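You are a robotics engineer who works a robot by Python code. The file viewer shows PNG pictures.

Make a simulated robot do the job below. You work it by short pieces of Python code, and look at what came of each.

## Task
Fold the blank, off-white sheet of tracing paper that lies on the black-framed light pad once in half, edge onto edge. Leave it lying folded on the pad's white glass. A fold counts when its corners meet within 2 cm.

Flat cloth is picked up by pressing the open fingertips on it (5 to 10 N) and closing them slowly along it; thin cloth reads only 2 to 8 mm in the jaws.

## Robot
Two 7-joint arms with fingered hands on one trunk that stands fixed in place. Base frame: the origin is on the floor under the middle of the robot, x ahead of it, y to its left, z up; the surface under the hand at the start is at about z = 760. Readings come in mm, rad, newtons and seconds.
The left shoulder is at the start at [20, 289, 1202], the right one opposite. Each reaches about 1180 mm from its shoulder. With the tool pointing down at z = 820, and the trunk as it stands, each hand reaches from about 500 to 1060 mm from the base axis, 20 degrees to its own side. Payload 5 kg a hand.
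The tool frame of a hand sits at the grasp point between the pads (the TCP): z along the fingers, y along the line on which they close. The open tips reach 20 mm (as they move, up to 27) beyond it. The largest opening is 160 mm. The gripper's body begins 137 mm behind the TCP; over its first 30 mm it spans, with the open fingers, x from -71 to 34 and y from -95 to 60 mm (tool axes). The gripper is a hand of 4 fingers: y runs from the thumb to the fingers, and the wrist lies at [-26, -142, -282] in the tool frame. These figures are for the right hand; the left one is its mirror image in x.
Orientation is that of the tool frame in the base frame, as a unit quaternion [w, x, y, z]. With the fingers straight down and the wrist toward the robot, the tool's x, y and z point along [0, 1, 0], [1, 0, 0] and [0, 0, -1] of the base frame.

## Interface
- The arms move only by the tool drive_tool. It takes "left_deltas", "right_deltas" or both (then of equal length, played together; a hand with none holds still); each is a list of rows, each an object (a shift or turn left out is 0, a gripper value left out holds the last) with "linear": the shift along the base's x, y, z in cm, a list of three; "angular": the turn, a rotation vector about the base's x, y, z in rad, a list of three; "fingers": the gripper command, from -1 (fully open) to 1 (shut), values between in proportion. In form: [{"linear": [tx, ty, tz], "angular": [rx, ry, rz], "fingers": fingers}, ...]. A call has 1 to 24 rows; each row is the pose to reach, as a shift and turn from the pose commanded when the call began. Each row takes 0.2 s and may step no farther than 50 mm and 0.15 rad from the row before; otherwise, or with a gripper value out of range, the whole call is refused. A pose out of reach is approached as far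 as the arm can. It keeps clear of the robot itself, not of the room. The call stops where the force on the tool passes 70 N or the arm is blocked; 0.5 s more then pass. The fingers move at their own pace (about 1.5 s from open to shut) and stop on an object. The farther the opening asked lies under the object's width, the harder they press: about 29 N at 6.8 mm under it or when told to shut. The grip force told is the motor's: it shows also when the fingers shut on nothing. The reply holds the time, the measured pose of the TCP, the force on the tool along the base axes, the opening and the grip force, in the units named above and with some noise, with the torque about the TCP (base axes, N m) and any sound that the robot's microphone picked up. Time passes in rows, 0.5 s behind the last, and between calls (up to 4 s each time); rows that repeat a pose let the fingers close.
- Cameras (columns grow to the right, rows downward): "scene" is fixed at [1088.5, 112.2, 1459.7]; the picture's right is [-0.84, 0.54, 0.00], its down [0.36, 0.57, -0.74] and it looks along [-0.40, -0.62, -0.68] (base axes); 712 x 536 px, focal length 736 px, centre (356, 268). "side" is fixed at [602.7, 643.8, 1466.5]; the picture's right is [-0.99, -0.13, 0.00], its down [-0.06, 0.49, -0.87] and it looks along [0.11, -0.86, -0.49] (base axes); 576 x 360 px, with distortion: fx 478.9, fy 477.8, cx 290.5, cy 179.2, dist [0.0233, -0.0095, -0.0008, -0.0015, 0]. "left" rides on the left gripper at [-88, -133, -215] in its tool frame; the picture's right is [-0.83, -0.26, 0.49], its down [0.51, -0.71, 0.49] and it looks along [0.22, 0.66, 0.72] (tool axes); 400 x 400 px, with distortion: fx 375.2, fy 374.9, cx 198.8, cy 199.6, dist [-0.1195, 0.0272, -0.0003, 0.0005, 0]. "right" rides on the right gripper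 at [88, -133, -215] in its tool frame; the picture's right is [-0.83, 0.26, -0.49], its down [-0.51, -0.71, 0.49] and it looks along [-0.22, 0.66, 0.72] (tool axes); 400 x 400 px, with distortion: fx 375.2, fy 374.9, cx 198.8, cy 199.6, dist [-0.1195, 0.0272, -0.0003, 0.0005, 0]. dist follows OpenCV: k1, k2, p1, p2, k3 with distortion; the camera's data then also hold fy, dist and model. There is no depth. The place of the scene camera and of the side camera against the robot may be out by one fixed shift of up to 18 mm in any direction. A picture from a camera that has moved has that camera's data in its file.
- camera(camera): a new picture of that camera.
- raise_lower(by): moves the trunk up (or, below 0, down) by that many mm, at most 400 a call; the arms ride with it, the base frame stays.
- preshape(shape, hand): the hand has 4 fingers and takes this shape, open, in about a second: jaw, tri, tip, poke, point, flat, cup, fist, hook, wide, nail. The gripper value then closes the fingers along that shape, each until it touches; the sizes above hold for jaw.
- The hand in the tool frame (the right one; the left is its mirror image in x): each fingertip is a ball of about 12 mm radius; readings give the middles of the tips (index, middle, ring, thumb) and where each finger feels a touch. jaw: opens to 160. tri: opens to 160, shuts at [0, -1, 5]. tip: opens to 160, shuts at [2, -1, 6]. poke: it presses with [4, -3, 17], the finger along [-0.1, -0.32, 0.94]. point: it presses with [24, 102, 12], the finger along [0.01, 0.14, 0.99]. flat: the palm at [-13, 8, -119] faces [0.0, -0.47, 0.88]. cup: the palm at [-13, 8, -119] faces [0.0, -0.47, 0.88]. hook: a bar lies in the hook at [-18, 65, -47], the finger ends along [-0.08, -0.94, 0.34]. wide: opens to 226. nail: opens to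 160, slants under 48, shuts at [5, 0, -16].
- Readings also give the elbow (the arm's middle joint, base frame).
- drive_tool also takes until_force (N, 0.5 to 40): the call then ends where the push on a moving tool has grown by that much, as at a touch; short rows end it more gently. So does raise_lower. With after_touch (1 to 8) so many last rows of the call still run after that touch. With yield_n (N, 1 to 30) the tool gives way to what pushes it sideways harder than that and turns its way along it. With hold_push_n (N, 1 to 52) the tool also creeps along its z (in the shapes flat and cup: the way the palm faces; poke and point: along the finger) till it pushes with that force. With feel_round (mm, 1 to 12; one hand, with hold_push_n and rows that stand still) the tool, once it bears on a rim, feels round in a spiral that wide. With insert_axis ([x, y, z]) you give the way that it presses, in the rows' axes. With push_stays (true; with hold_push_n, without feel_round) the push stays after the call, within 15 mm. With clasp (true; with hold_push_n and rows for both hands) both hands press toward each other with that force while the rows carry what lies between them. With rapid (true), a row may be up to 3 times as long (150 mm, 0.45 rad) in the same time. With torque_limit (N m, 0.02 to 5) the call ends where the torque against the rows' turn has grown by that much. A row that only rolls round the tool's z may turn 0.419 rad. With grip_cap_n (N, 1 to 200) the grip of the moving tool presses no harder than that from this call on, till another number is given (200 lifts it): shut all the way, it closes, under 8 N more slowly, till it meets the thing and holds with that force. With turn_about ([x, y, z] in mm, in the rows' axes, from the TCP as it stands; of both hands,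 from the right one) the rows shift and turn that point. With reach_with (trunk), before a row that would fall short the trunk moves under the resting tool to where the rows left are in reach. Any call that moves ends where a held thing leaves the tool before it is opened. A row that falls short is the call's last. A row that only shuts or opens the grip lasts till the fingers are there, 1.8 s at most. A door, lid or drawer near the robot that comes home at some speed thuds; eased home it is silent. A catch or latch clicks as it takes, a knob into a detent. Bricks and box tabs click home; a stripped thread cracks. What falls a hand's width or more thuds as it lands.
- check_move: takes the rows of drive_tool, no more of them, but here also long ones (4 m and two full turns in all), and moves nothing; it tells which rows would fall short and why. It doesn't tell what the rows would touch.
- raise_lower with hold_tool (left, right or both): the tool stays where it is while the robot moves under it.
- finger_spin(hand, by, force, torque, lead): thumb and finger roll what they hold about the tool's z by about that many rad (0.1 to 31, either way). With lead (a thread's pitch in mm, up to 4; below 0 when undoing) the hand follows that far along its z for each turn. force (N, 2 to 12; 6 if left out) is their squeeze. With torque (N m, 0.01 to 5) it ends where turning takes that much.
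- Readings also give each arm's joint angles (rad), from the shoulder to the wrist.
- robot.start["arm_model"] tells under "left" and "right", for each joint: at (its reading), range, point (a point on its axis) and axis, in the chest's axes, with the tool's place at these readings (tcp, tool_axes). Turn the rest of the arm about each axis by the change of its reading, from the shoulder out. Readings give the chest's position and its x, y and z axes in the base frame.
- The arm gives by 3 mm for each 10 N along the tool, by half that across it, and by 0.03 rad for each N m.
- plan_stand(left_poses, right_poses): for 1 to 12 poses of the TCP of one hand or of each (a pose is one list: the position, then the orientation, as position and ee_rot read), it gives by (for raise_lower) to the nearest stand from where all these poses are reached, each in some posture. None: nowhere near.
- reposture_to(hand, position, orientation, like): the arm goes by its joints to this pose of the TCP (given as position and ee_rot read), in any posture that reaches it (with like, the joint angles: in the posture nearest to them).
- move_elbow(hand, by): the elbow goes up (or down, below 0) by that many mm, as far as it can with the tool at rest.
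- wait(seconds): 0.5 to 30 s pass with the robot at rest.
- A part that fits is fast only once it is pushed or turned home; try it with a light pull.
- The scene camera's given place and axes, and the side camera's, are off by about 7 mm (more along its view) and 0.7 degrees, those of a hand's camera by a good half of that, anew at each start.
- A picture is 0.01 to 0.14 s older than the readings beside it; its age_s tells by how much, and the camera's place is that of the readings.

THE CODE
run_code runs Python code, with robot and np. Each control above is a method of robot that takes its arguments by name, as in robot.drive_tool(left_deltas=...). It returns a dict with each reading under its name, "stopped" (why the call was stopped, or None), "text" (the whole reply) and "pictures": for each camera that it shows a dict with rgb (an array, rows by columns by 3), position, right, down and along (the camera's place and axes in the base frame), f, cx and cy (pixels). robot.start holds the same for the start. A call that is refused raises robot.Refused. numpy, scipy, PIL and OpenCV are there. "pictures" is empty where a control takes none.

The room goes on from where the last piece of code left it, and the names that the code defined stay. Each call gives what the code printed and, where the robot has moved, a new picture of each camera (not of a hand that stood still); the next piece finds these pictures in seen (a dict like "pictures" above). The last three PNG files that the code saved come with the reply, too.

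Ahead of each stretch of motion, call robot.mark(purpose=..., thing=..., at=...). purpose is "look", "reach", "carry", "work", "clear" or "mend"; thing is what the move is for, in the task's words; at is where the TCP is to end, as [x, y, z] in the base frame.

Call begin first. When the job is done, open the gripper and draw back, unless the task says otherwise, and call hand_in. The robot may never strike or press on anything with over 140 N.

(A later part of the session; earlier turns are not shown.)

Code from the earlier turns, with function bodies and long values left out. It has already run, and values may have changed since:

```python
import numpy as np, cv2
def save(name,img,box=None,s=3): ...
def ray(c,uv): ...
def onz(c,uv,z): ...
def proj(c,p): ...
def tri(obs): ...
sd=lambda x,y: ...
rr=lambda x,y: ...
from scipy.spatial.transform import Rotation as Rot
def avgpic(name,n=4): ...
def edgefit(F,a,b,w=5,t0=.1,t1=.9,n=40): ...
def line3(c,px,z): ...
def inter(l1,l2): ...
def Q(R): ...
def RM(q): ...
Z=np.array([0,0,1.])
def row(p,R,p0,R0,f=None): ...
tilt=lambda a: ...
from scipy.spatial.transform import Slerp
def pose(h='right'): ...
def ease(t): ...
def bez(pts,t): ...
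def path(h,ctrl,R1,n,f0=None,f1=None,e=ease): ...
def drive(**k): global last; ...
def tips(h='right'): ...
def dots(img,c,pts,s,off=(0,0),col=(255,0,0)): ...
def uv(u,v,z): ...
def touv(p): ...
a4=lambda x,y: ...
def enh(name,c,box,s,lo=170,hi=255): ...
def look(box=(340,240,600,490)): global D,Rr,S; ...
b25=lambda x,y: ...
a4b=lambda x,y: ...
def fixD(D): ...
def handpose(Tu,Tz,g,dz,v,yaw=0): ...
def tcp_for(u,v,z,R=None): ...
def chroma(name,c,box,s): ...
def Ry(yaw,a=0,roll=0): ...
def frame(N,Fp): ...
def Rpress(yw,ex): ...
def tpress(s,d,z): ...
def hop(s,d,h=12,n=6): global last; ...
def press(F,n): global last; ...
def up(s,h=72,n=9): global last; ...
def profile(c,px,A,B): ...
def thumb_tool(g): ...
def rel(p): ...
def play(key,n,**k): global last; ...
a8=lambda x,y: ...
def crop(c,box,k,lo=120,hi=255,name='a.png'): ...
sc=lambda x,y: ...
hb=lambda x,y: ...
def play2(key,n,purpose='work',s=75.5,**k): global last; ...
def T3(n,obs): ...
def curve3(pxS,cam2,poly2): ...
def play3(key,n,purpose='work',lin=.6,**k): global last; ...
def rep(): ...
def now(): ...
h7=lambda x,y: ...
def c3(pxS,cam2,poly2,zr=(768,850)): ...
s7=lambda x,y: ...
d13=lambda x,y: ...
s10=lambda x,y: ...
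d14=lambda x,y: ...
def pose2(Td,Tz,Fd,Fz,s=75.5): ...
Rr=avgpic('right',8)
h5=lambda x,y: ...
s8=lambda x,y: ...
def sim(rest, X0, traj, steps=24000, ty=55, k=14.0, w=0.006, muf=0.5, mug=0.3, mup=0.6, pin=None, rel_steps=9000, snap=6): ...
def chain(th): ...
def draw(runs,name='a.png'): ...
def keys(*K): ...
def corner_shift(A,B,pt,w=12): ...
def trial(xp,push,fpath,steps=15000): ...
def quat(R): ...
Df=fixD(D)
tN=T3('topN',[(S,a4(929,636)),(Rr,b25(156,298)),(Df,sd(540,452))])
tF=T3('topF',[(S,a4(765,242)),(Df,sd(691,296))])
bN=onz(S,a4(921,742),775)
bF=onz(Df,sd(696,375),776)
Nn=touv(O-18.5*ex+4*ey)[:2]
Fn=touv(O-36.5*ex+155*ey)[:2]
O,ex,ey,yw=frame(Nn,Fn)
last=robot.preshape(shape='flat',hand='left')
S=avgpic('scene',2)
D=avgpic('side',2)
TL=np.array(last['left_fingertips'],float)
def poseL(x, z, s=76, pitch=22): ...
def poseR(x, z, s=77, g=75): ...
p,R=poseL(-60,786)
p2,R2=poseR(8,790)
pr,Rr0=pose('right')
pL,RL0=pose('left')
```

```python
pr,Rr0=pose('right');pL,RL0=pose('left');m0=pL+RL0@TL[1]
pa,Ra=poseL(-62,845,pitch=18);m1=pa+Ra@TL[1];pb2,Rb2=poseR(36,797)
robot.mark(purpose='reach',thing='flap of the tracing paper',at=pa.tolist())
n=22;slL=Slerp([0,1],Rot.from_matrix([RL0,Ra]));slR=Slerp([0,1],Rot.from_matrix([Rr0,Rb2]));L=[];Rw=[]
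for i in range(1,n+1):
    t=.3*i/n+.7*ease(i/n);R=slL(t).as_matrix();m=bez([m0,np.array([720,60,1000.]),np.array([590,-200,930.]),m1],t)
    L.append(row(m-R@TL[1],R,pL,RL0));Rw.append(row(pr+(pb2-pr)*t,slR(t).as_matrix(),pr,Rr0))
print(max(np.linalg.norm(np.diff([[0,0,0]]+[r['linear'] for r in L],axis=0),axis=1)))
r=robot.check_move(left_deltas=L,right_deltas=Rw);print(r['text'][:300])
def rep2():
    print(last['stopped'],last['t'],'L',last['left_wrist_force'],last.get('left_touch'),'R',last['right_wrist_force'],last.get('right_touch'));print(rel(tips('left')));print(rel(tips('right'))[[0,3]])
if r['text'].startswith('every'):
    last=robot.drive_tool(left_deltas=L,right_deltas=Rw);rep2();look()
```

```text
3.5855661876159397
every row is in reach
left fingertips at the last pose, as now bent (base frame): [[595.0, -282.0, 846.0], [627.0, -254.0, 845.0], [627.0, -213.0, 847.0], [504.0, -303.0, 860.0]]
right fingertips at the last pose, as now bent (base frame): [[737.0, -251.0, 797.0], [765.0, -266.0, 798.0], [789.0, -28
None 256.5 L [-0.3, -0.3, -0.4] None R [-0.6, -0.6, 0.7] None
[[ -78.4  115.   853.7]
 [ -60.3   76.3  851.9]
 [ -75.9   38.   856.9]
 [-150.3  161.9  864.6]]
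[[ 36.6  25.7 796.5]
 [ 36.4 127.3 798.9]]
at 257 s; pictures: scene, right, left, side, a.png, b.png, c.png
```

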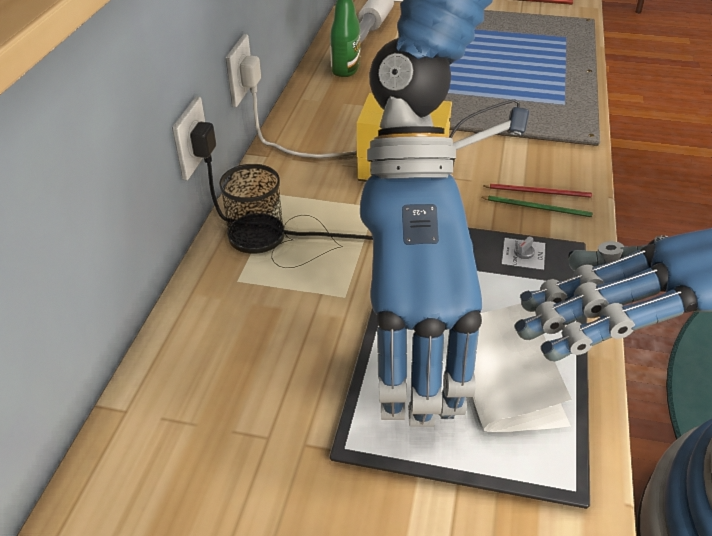

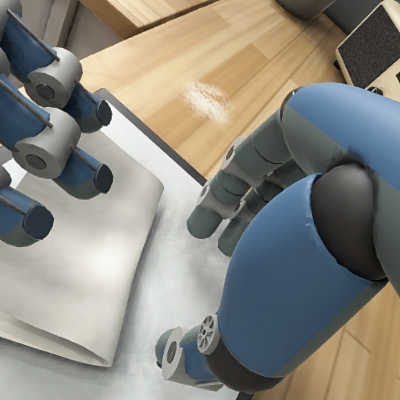

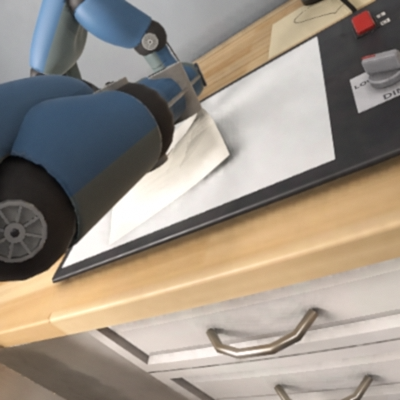

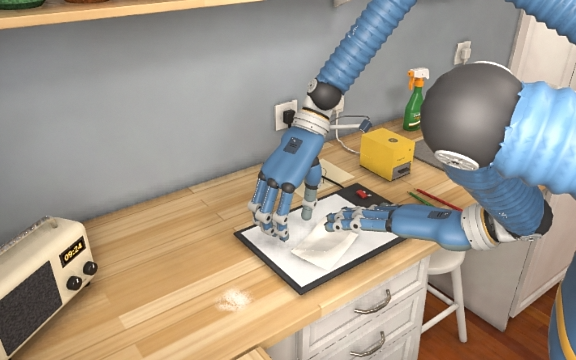

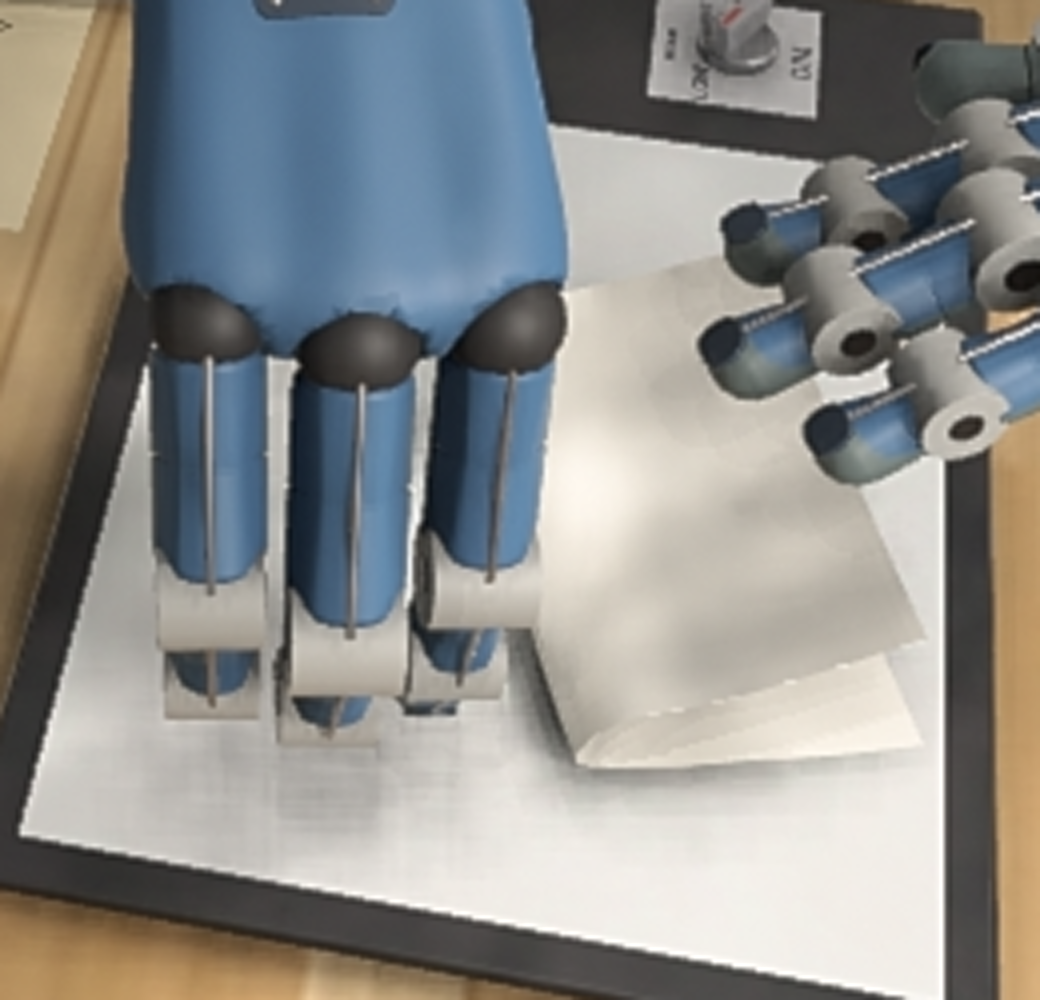

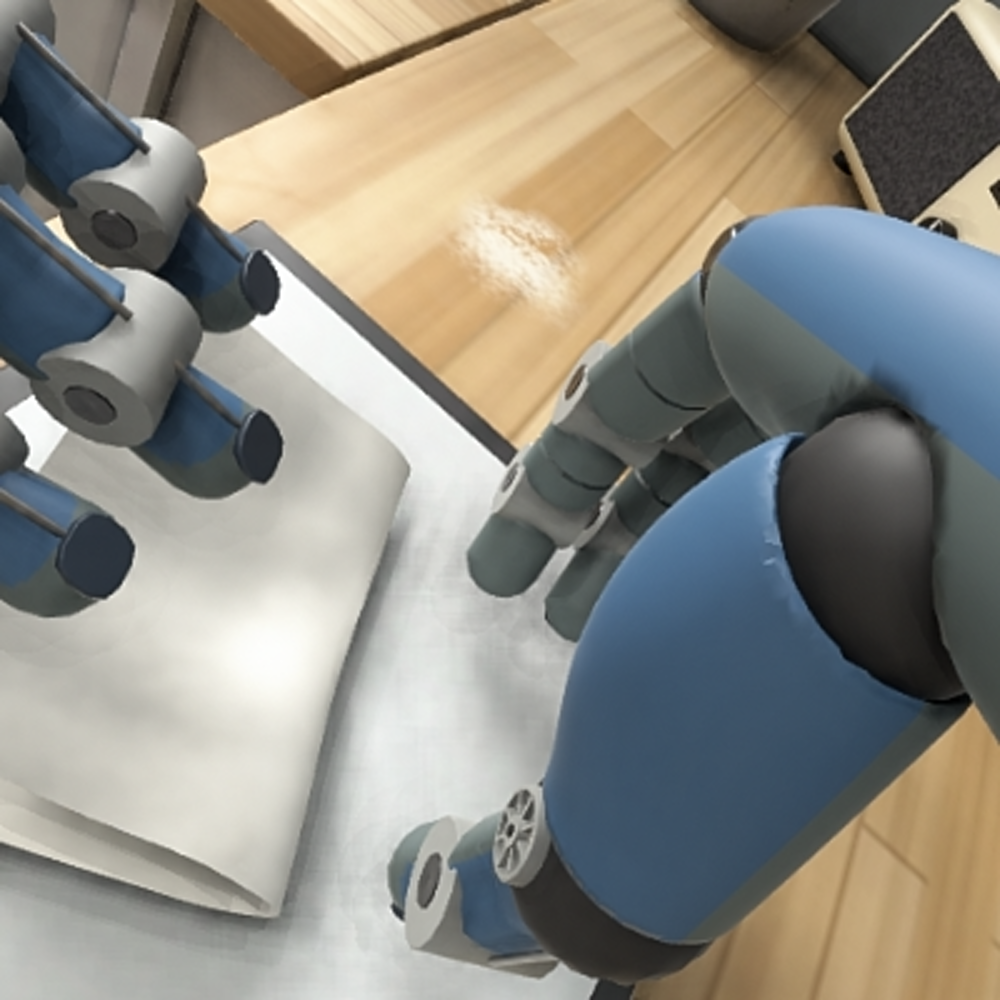

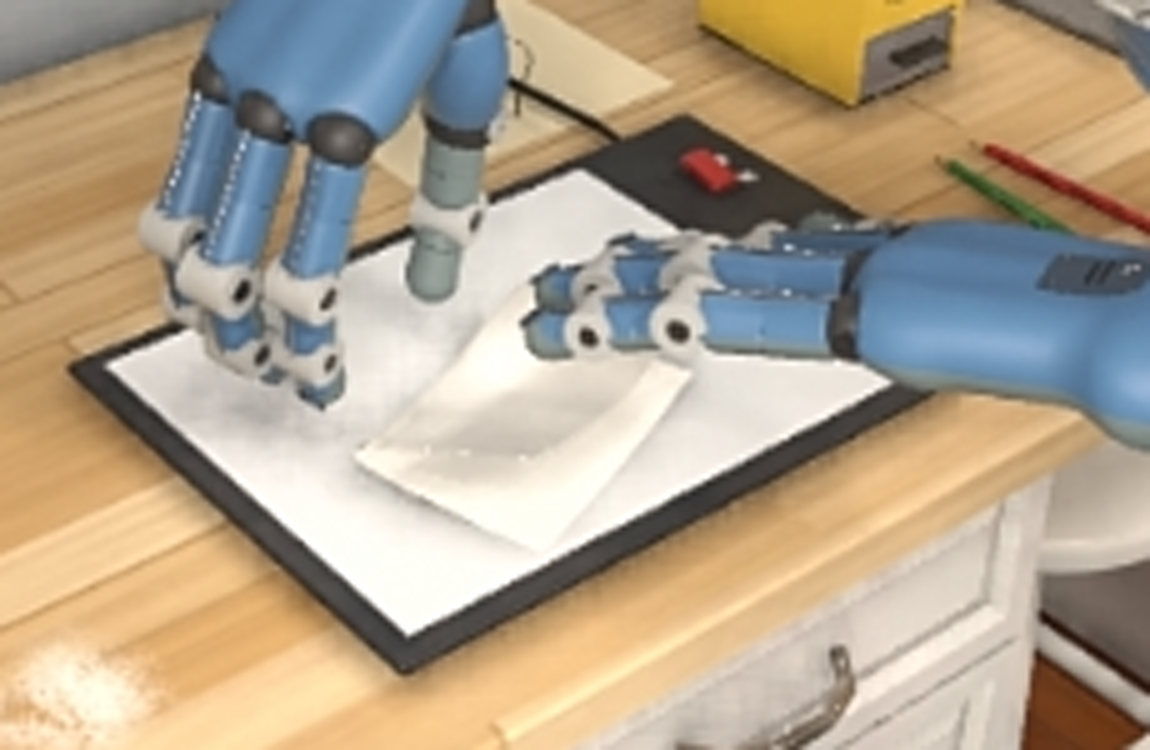

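```python
import inspect
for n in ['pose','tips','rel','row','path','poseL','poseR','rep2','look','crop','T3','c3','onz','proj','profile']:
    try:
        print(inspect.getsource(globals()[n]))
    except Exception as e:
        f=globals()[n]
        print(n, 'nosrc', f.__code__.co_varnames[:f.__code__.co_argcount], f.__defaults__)
print(last['text'])
```

```text
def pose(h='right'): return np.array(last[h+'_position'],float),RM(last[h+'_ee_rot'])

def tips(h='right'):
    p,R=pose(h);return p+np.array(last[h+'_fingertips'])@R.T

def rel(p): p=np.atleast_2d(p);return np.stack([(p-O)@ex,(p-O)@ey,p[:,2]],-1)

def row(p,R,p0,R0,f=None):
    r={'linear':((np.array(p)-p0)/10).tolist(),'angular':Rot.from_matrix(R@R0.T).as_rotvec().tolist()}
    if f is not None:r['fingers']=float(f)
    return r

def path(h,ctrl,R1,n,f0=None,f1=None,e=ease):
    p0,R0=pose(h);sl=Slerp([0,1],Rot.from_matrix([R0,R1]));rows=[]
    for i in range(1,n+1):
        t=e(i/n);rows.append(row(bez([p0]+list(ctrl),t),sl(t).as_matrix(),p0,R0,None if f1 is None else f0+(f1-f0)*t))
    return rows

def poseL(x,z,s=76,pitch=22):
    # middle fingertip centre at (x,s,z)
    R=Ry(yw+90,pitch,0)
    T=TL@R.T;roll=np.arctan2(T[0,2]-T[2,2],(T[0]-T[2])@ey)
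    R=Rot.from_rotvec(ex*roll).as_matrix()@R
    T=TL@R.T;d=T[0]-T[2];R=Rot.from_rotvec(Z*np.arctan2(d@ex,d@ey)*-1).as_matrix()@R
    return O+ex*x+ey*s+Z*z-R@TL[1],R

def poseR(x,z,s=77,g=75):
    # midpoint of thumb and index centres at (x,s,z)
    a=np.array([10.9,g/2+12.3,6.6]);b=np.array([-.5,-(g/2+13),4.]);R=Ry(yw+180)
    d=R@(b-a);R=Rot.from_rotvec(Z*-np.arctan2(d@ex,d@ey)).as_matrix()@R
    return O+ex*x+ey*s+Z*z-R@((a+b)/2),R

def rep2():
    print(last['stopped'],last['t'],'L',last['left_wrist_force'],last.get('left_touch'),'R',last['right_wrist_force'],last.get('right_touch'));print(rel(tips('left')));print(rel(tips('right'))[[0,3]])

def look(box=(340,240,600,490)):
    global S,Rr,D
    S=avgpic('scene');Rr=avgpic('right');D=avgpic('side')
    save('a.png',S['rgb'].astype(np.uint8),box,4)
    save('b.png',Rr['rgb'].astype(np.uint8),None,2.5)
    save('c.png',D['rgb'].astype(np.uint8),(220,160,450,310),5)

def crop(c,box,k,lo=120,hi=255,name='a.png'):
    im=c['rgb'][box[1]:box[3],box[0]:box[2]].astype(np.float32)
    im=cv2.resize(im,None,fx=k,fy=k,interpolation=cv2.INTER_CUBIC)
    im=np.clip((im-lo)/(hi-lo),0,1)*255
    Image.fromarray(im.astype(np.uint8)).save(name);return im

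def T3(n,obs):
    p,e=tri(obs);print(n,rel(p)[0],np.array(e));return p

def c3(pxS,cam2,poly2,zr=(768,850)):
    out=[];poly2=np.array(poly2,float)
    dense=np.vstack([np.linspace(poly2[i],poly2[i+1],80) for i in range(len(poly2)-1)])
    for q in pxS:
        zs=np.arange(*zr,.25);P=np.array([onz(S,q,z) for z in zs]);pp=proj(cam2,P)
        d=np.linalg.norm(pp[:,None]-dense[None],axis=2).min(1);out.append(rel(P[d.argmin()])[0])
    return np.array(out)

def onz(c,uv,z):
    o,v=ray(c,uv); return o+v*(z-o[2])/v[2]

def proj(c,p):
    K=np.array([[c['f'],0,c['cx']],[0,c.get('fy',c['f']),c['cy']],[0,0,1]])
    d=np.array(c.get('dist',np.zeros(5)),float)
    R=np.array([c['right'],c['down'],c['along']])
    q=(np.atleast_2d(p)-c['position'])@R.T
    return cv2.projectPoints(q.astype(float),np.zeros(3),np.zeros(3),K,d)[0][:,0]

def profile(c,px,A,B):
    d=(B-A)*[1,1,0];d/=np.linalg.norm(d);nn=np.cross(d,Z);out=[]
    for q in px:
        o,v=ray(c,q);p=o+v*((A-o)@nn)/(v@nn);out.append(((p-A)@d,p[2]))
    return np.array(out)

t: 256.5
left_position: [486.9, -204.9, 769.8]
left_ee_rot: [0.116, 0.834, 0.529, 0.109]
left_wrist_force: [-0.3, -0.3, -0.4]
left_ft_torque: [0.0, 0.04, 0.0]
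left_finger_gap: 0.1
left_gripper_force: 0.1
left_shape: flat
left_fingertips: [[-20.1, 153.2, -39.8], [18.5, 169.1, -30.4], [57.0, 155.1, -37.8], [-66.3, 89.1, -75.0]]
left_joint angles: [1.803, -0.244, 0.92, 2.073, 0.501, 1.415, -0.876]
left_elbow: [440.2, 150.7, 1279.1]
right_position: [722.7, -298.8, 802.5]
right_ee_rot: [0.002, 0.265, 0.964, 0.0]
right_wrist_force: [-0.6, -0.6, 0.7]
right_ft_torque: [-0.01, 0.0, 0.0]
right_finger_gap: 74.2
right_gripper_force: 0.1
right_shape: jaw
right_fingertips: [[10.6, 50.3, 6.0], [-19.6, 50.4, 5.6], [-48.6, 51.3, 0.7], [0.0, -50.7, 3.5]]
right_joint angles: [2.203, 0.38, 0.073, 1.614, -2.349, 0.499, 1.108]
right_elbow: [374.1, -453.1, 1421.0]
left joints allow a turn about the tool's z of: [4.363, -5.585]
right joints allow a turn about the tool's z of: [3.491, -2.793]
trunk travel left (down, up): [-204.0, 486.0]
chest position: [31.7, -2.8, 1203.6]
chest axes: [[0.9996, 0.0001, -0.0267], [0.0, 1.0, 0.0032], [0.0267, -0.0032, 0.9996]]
at 257 s; pictures: none, as the robot has not moved
```

```python
look()
L=avgpic('left')
save('b.png',L['rgb'].astype(np.uint8),None,2.5)
rep2()
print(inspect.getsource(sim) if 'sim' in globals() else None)
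```

```text
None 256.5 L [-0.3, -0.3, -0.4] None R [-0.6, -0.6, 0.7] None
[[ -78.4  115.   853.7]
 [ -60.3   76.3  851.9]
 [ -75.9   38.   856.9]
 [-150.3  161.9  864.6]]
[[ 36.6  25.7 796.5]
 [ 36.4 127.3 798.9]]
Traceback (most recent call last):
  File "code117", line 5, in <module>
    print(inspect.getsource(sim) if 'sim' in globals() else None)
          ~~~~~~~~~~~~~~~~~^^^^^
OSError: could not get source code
at 257 s; pictures: a.png, c.png, b.png
```

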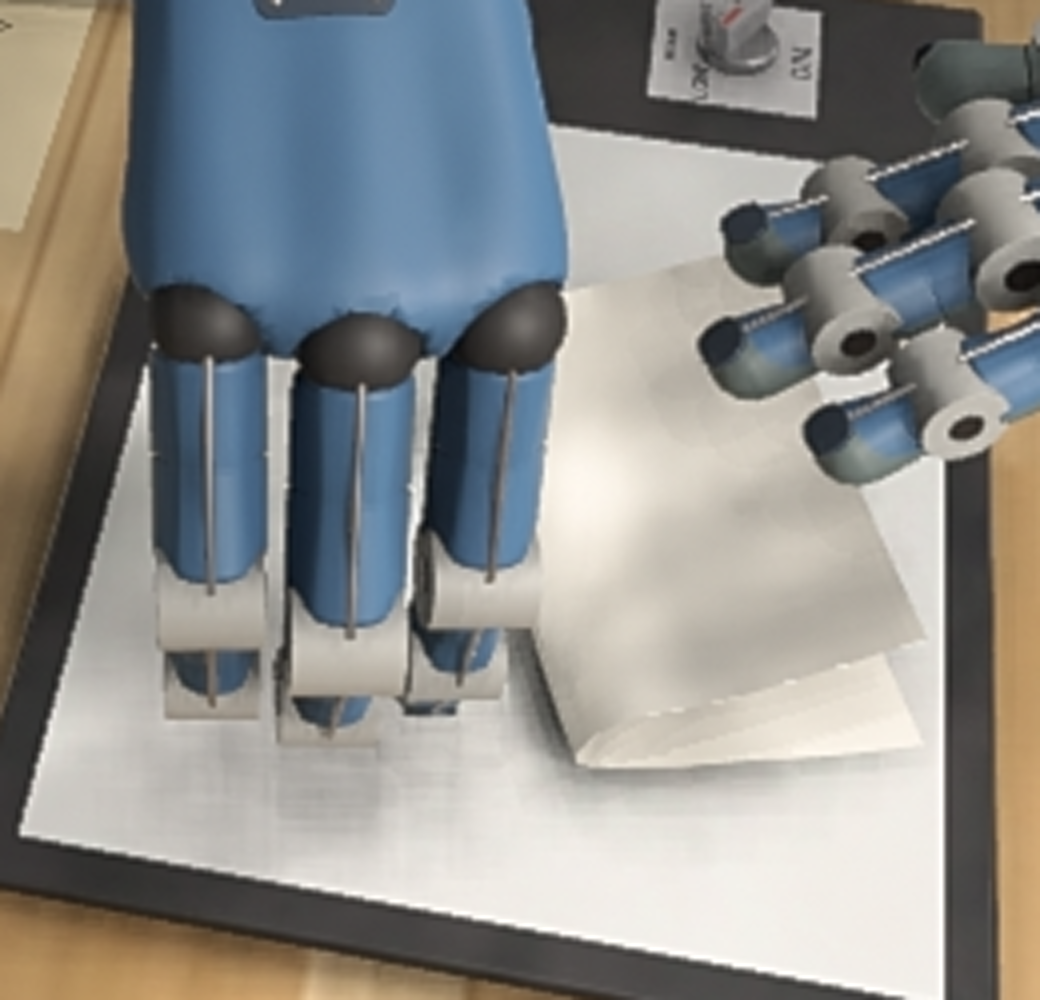

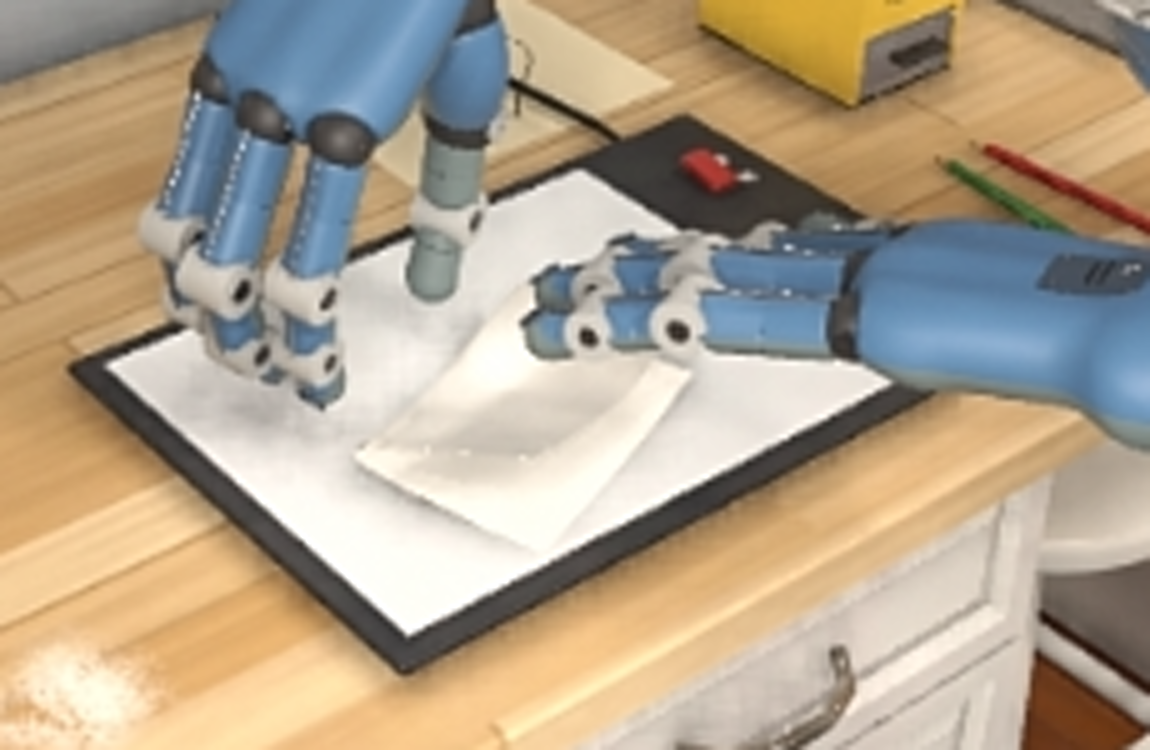

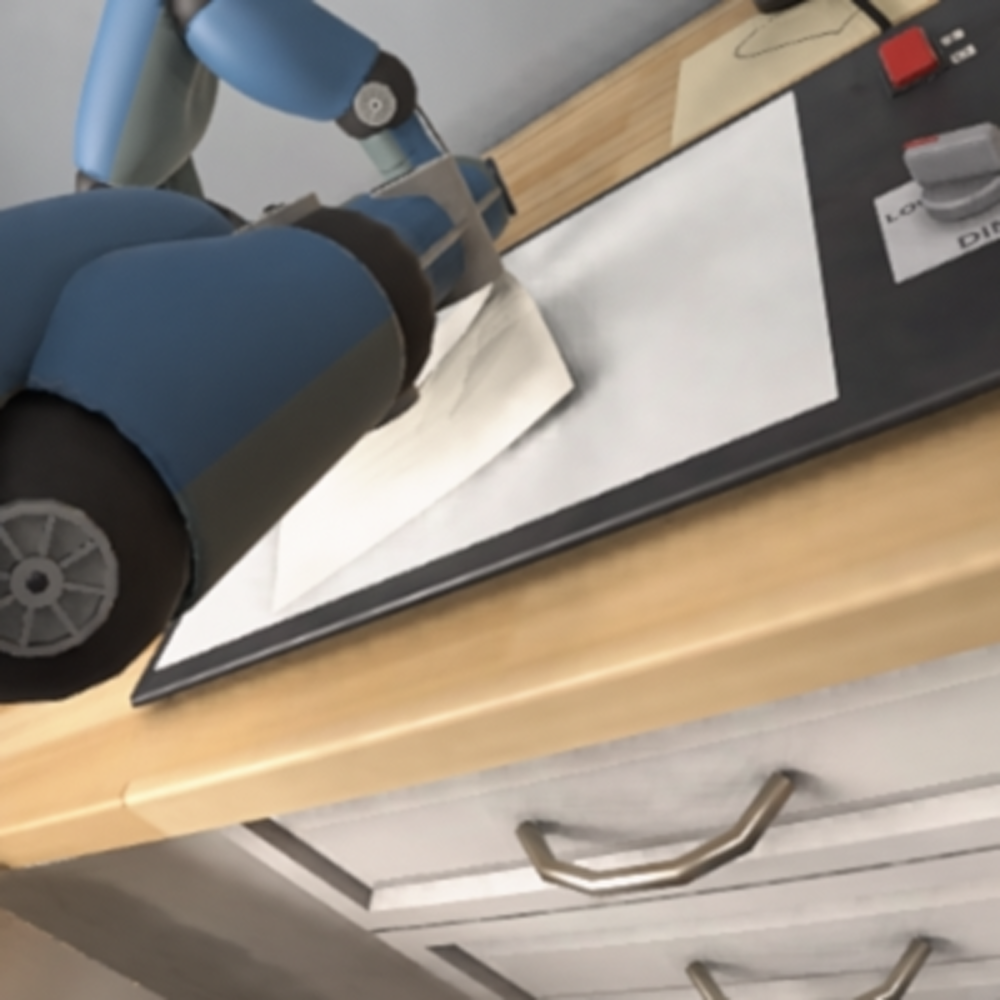

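```python
p,R=pose('left')
print(R)
for n,q in dict(cam=[-88,-133,-215],wrist=[26,-142,-282],palm=[13,8,-119],body=[0,-95,-137],body2=[71,-95,-167],body3=[-34,-95,-167],thumb=[-66.3,89.1,-75]).items():
    w=p+R@np.array(q,float);print(n,w.round(),touv(w),(w[2]-68).round(),rel(w)[0].round())
print(last['left_elbow'])
print(ex,ey,O)
```

```text
[[ 0.4  0.9  0.3]
 [ 0.9 -0.4 -0.1]
 [ 0.1  0.3 -0.9]]
cam [ 271. -213.  928.] [ 41.  342.1 927.7] 860.0 [-405.  187.  928.]
wrist [ 290. -101.  995.] [134.2 276.4 995.2] 927.0 [-434.   77.  995.]
palm [ 463. -187.  886.] [195.  459.7 886. ] 818.0 [-241.   84.  886.]
body [ 364. -155.  871.] [147.8 366.8 870.5] 803.0 [-344.   96.  871.]
body2 [384. -88. 903.] [209.4 334.1 903.2] 835.0 [-354.   26.  903.]
body3 [ 341. -183.  897.] [111.1 370.5 897. ] 829.0 [-354.  131.  897.]
thumb [ 513. -296.  865.] [153.2 571.9 864.6] 797.0 [-150.  162.  865.]
[440.2, 150.7, 1279.1]
[ 0.9 -0.4  0. ] [-0.4 -0.9  0. ] [ 716.8 -211.5    0. ]
at 257 s; pictures: none, as the robot has not moved
```

```python
print([ (j['range']) for j in robot.start['arm_model']['left']['joints']] if 'joints' in robot.start['arm_model']['left'] else robot.start['arm_model']['left'])
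p0,R0=pose('left')
pc,Rc=poseL(-62,845,pitch=18)
print(p0,pc,Rot.from_matrix(R0@Rc.T).as_rotvec()*1000)
print(TL)
rows=[]
for x,z in [(-60,820),(-60,790),(-60,780),(-35,780),(-10,780),(0,780)]:
    p,R=poseL(x,z,pitch=18);rows.append(row(p,R,pc,Rc))
print(robot.check_move(left_deltas=rows)['text'])
```

```text
{'at': [2.24554, 0.14329, 0.85242, 1.54811, 1.5968, 0.85085, -1.7469], 'range': [[-1.15192, 2.96706], [-0.40143, 2.56563], [-2.56563, 2.56563], [0.03491, 2.51327], [-2.86234, 2.86234], [-2.00713, 2.00713], [-3.00197, 3.00197]], 'point': [[-11.1, 211.4, -2.6], [-11.1, 292.3, -2.8], [90.4, 311.6, 82.8], [344.7, 331.0, 267.5], [439.7, 238.4, 234.8], [586.6, 29.9, 117.7], [621.9, 29.6, 75.5]], 'axis': [[-0.0001, -1.0, 0.0027], [-0.6448, 0.0021, 0.7643], [-0.7565, -0.1444, -0.6378], [0.4137, 0.6496, -0.6378], [-0.5235, 0.7429, 0.4172], [0.7554, 0.1782, 0.6306], [-0.6415, 0.0047, 0.7671]], 'slides': [False, False, False, False, False, False, False], 'tcp': [743.1, 1.9, -156.5], 'tool_axes': [[0.0007, 1.0, -0.0055], [0.9987, -0.0004, 0.0507], [0.0507, -0.0056, -0.9987]]}
[ 486.9 -204.9  769.8] [ 488.1 -207.3  772. ] [ 0.7 -0.5 -4.8]
[[-19.7 148.  -32.5]
 [ 19.1 162.7 -22.8]
 [ 56.3 146.9 -28.2]
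 [-77.2  81.7 -71.3]]
every row is in reach
left fingertips at the last pose, as now bent (base frame): [[655.0, -310.0, 790.0], [686.0, -281.0, 789.0], [688.0, -241.0, 793.0], [569.0, -322.0, 801.0]]
at 257 s; pictures: scene, side
```

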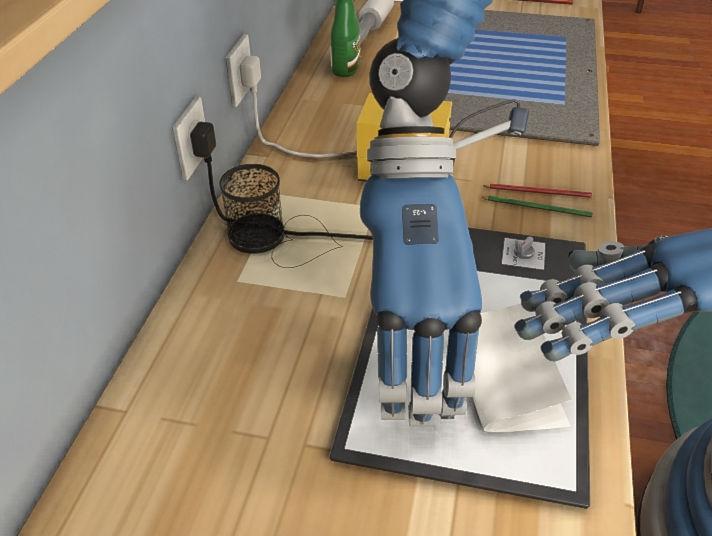

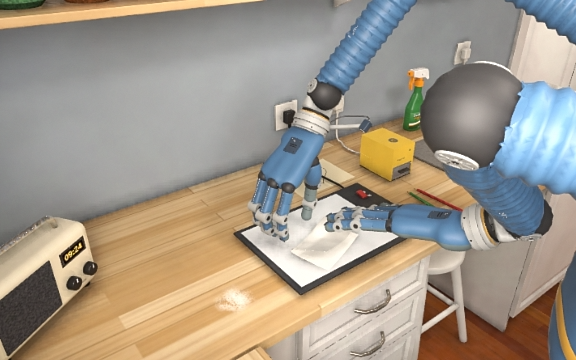

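```python
TL=np.array(last['left_fingertips'],float)
p0,R0=pose('left')
p1,R1=poseL(-60,796,pitch=18);p2,R2=poseL(-60,778,pitch=18)
print(rel(p2+TL@R2.T))
rows=path('left',[p1],R1,7)
for z in [793,790,788,786,784,782,780,778]:
    p,R=poseL(-60,z,pitch=18);rows.append(row(p,R,p0,R0))
robot.mark(purpose='work',thing='top half of the sheet of tracing paper',at=poseL(-60,784,pitch=18)[0].tolist())
last=robot.drive_tool(left_deltas=rows,until_force=3.0)
rep2();print(last['left_fingertips'])
look()
```

```text
[[ -76.8  115.2  781.4]
 [ -60.    76.   778. ]
 [ -76.8   38.1  781.4]
 [-147.1  163.9  794.2]]
None 261.2 L [-0.6, 0.8, 1.9] None R [0.8, 0.9, -0.3] None
[[ -77.3  115.7  785.1]
 [ -61.2   75.7  782.6]
 [ -77.6   38.4  784.5]
 [-148.1  164.1  796.8]]
[[ 36.6  25.8 796.7]
 [ 36.4 127.4 798.9]]
[[-20.3, 153.6, -40.2], [19.1, 169.1, -31.7], [57.0, 155.1, -37.8], [-66.3, 89.1, -75.0]]
at 261 s; pictures: scene, left, side, a.png, b.png, c.png
```

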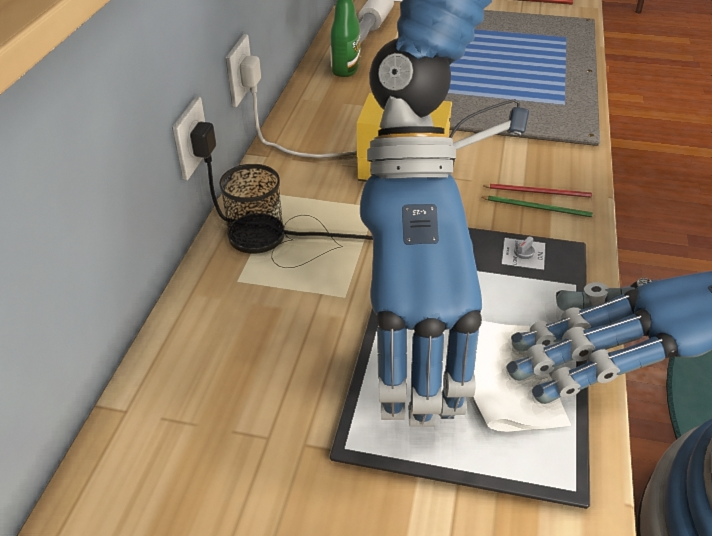

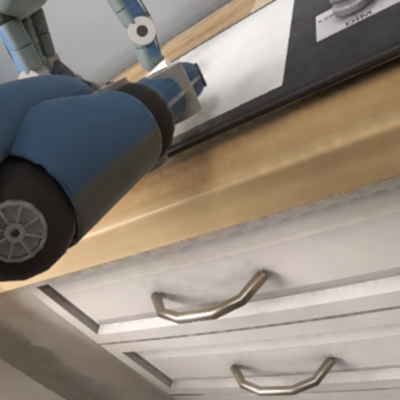

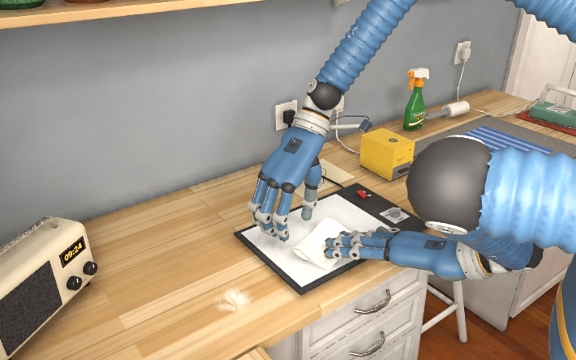

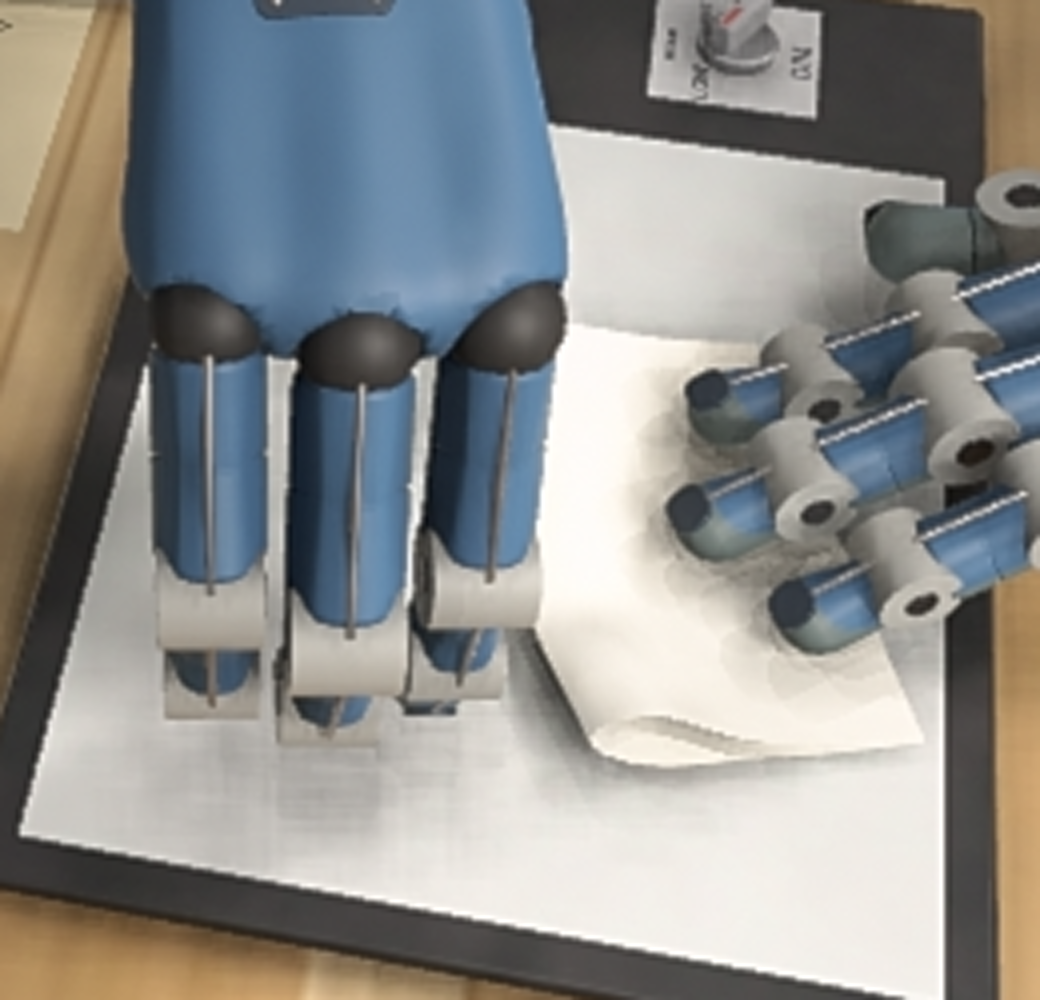

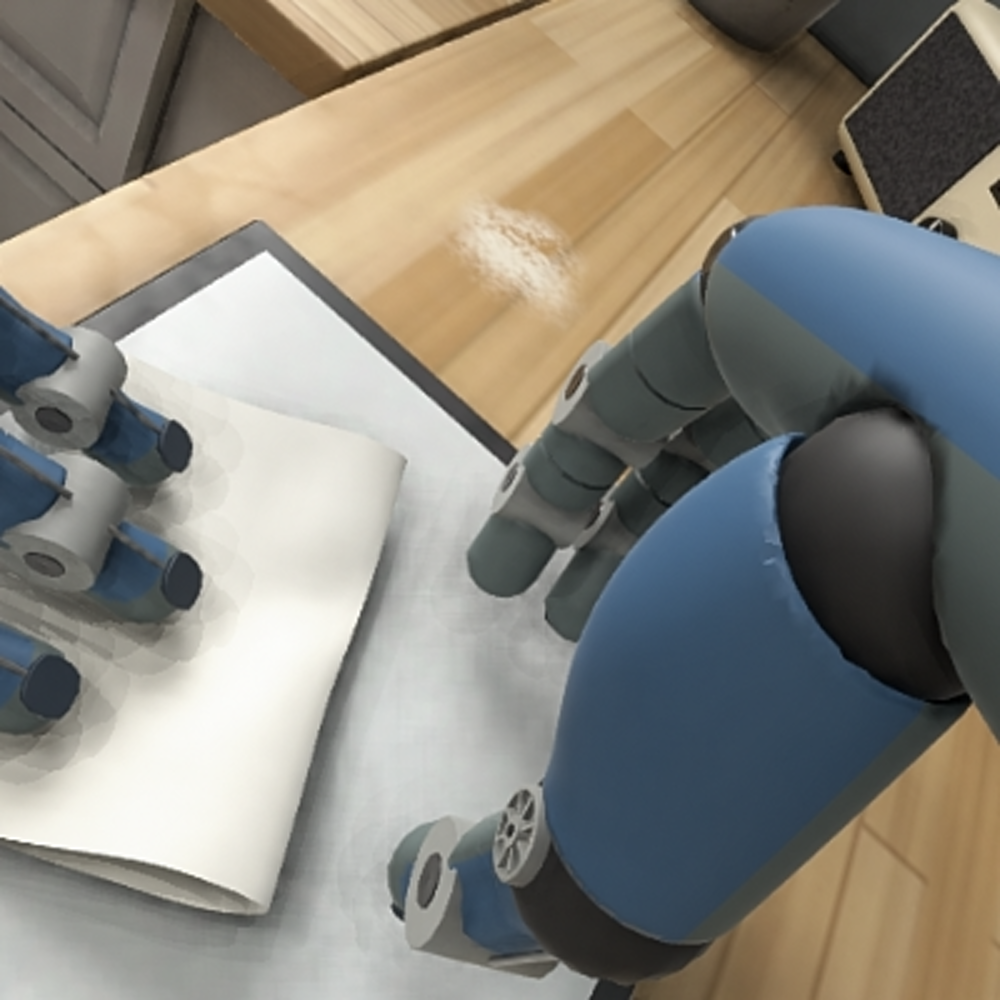

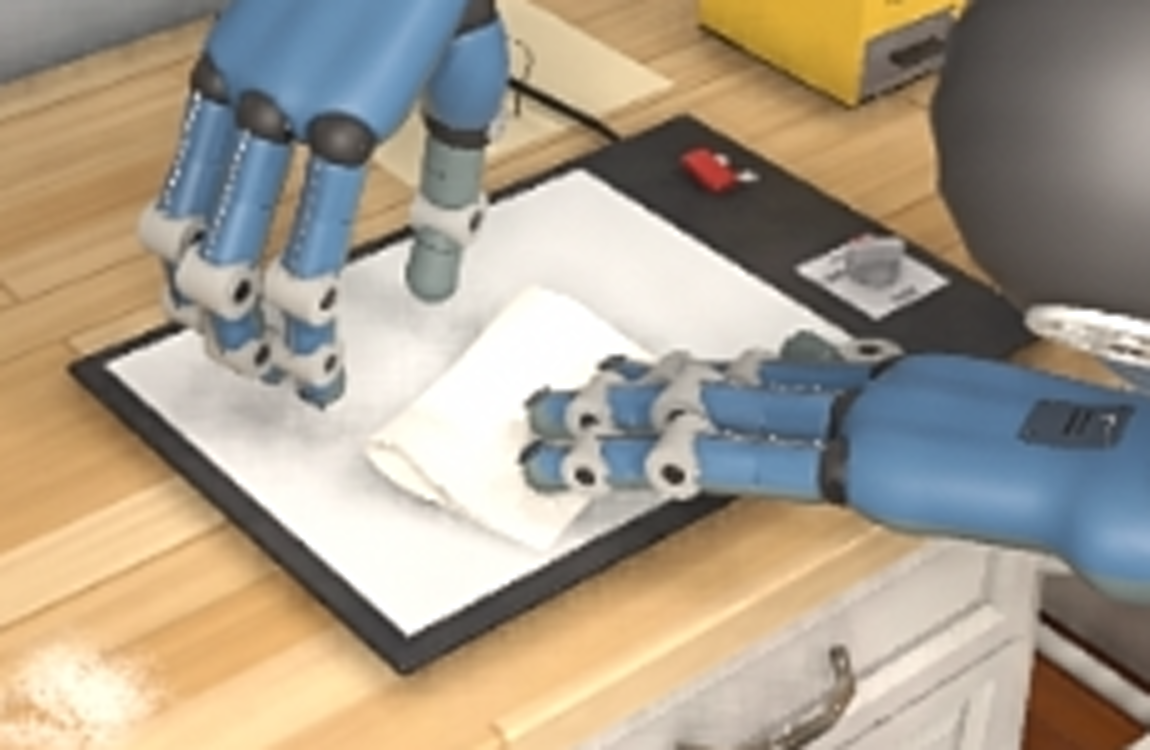

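```python
Df=fixD(D)
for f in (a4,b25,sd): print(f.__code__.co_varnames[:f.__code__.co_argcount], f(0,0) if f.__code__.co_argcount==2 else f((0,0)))
def cv(f,*q): return f(*q) if f.__code__.co_argcount==2 else f(q)
T3('near crease',[(S,cv(a4,590,742)),(Rr,cv(b25,405,458)),(Df,cv(sd,367,452))])
T3('far crease',[(Rr,cv(b25,267,913)),(Df,cv(sd,535,286))])
print('near bottom corner',rel(onz(S,cv(a4,921,742),772)))
```

```text
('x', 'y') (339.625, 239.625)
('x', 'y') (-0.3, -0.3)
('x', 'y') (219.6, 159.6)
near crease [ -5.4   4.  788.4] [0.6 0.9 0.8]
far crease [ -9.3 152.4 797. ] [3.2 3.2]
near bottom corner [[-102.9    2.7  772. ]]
at 261 s; pictures: none, as the robot has not moved
```

```python
def dl(dx,dz,ds=0): return {'linear':((ex*dx+ey*ds+Z*dz)/10).tolist()}
rows=[dl(0,-1.5)]+[dl(32*ease(i/8),-2) for i in range(1,9)]
robot.mark(purpose='work',thing='top half of the sheet of tracing paper',at=(pose('left')[0]+ex*32-Z*2).tolist())
last=robot.drive_tool(left_deltas=rows)
rep2();print(last['left_fingertips'])
look()
```

```text
None 263.5 L [-3.3, 1.4, 4.7] None R [0.0, -0.1, 0.0] None
[[ -45.4  116.2  788.4]
 [ -30.3   77.2  783.7]
 [ -46.8   38.5  787.1]
 [-117.5  164.3  798.2]]
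[[ 36.6  25.8 796.6]
 [ 36.4 127.4 799. ]]
[[-20.7, 154.9, -40.4], [17.7, 168.5, -30.0], [57.0, 155.1, -37.8], [-66.3, 89.1, -75.0]]
at 264 s; pictures: scene, left, side, a.png, b.png, c.png
```

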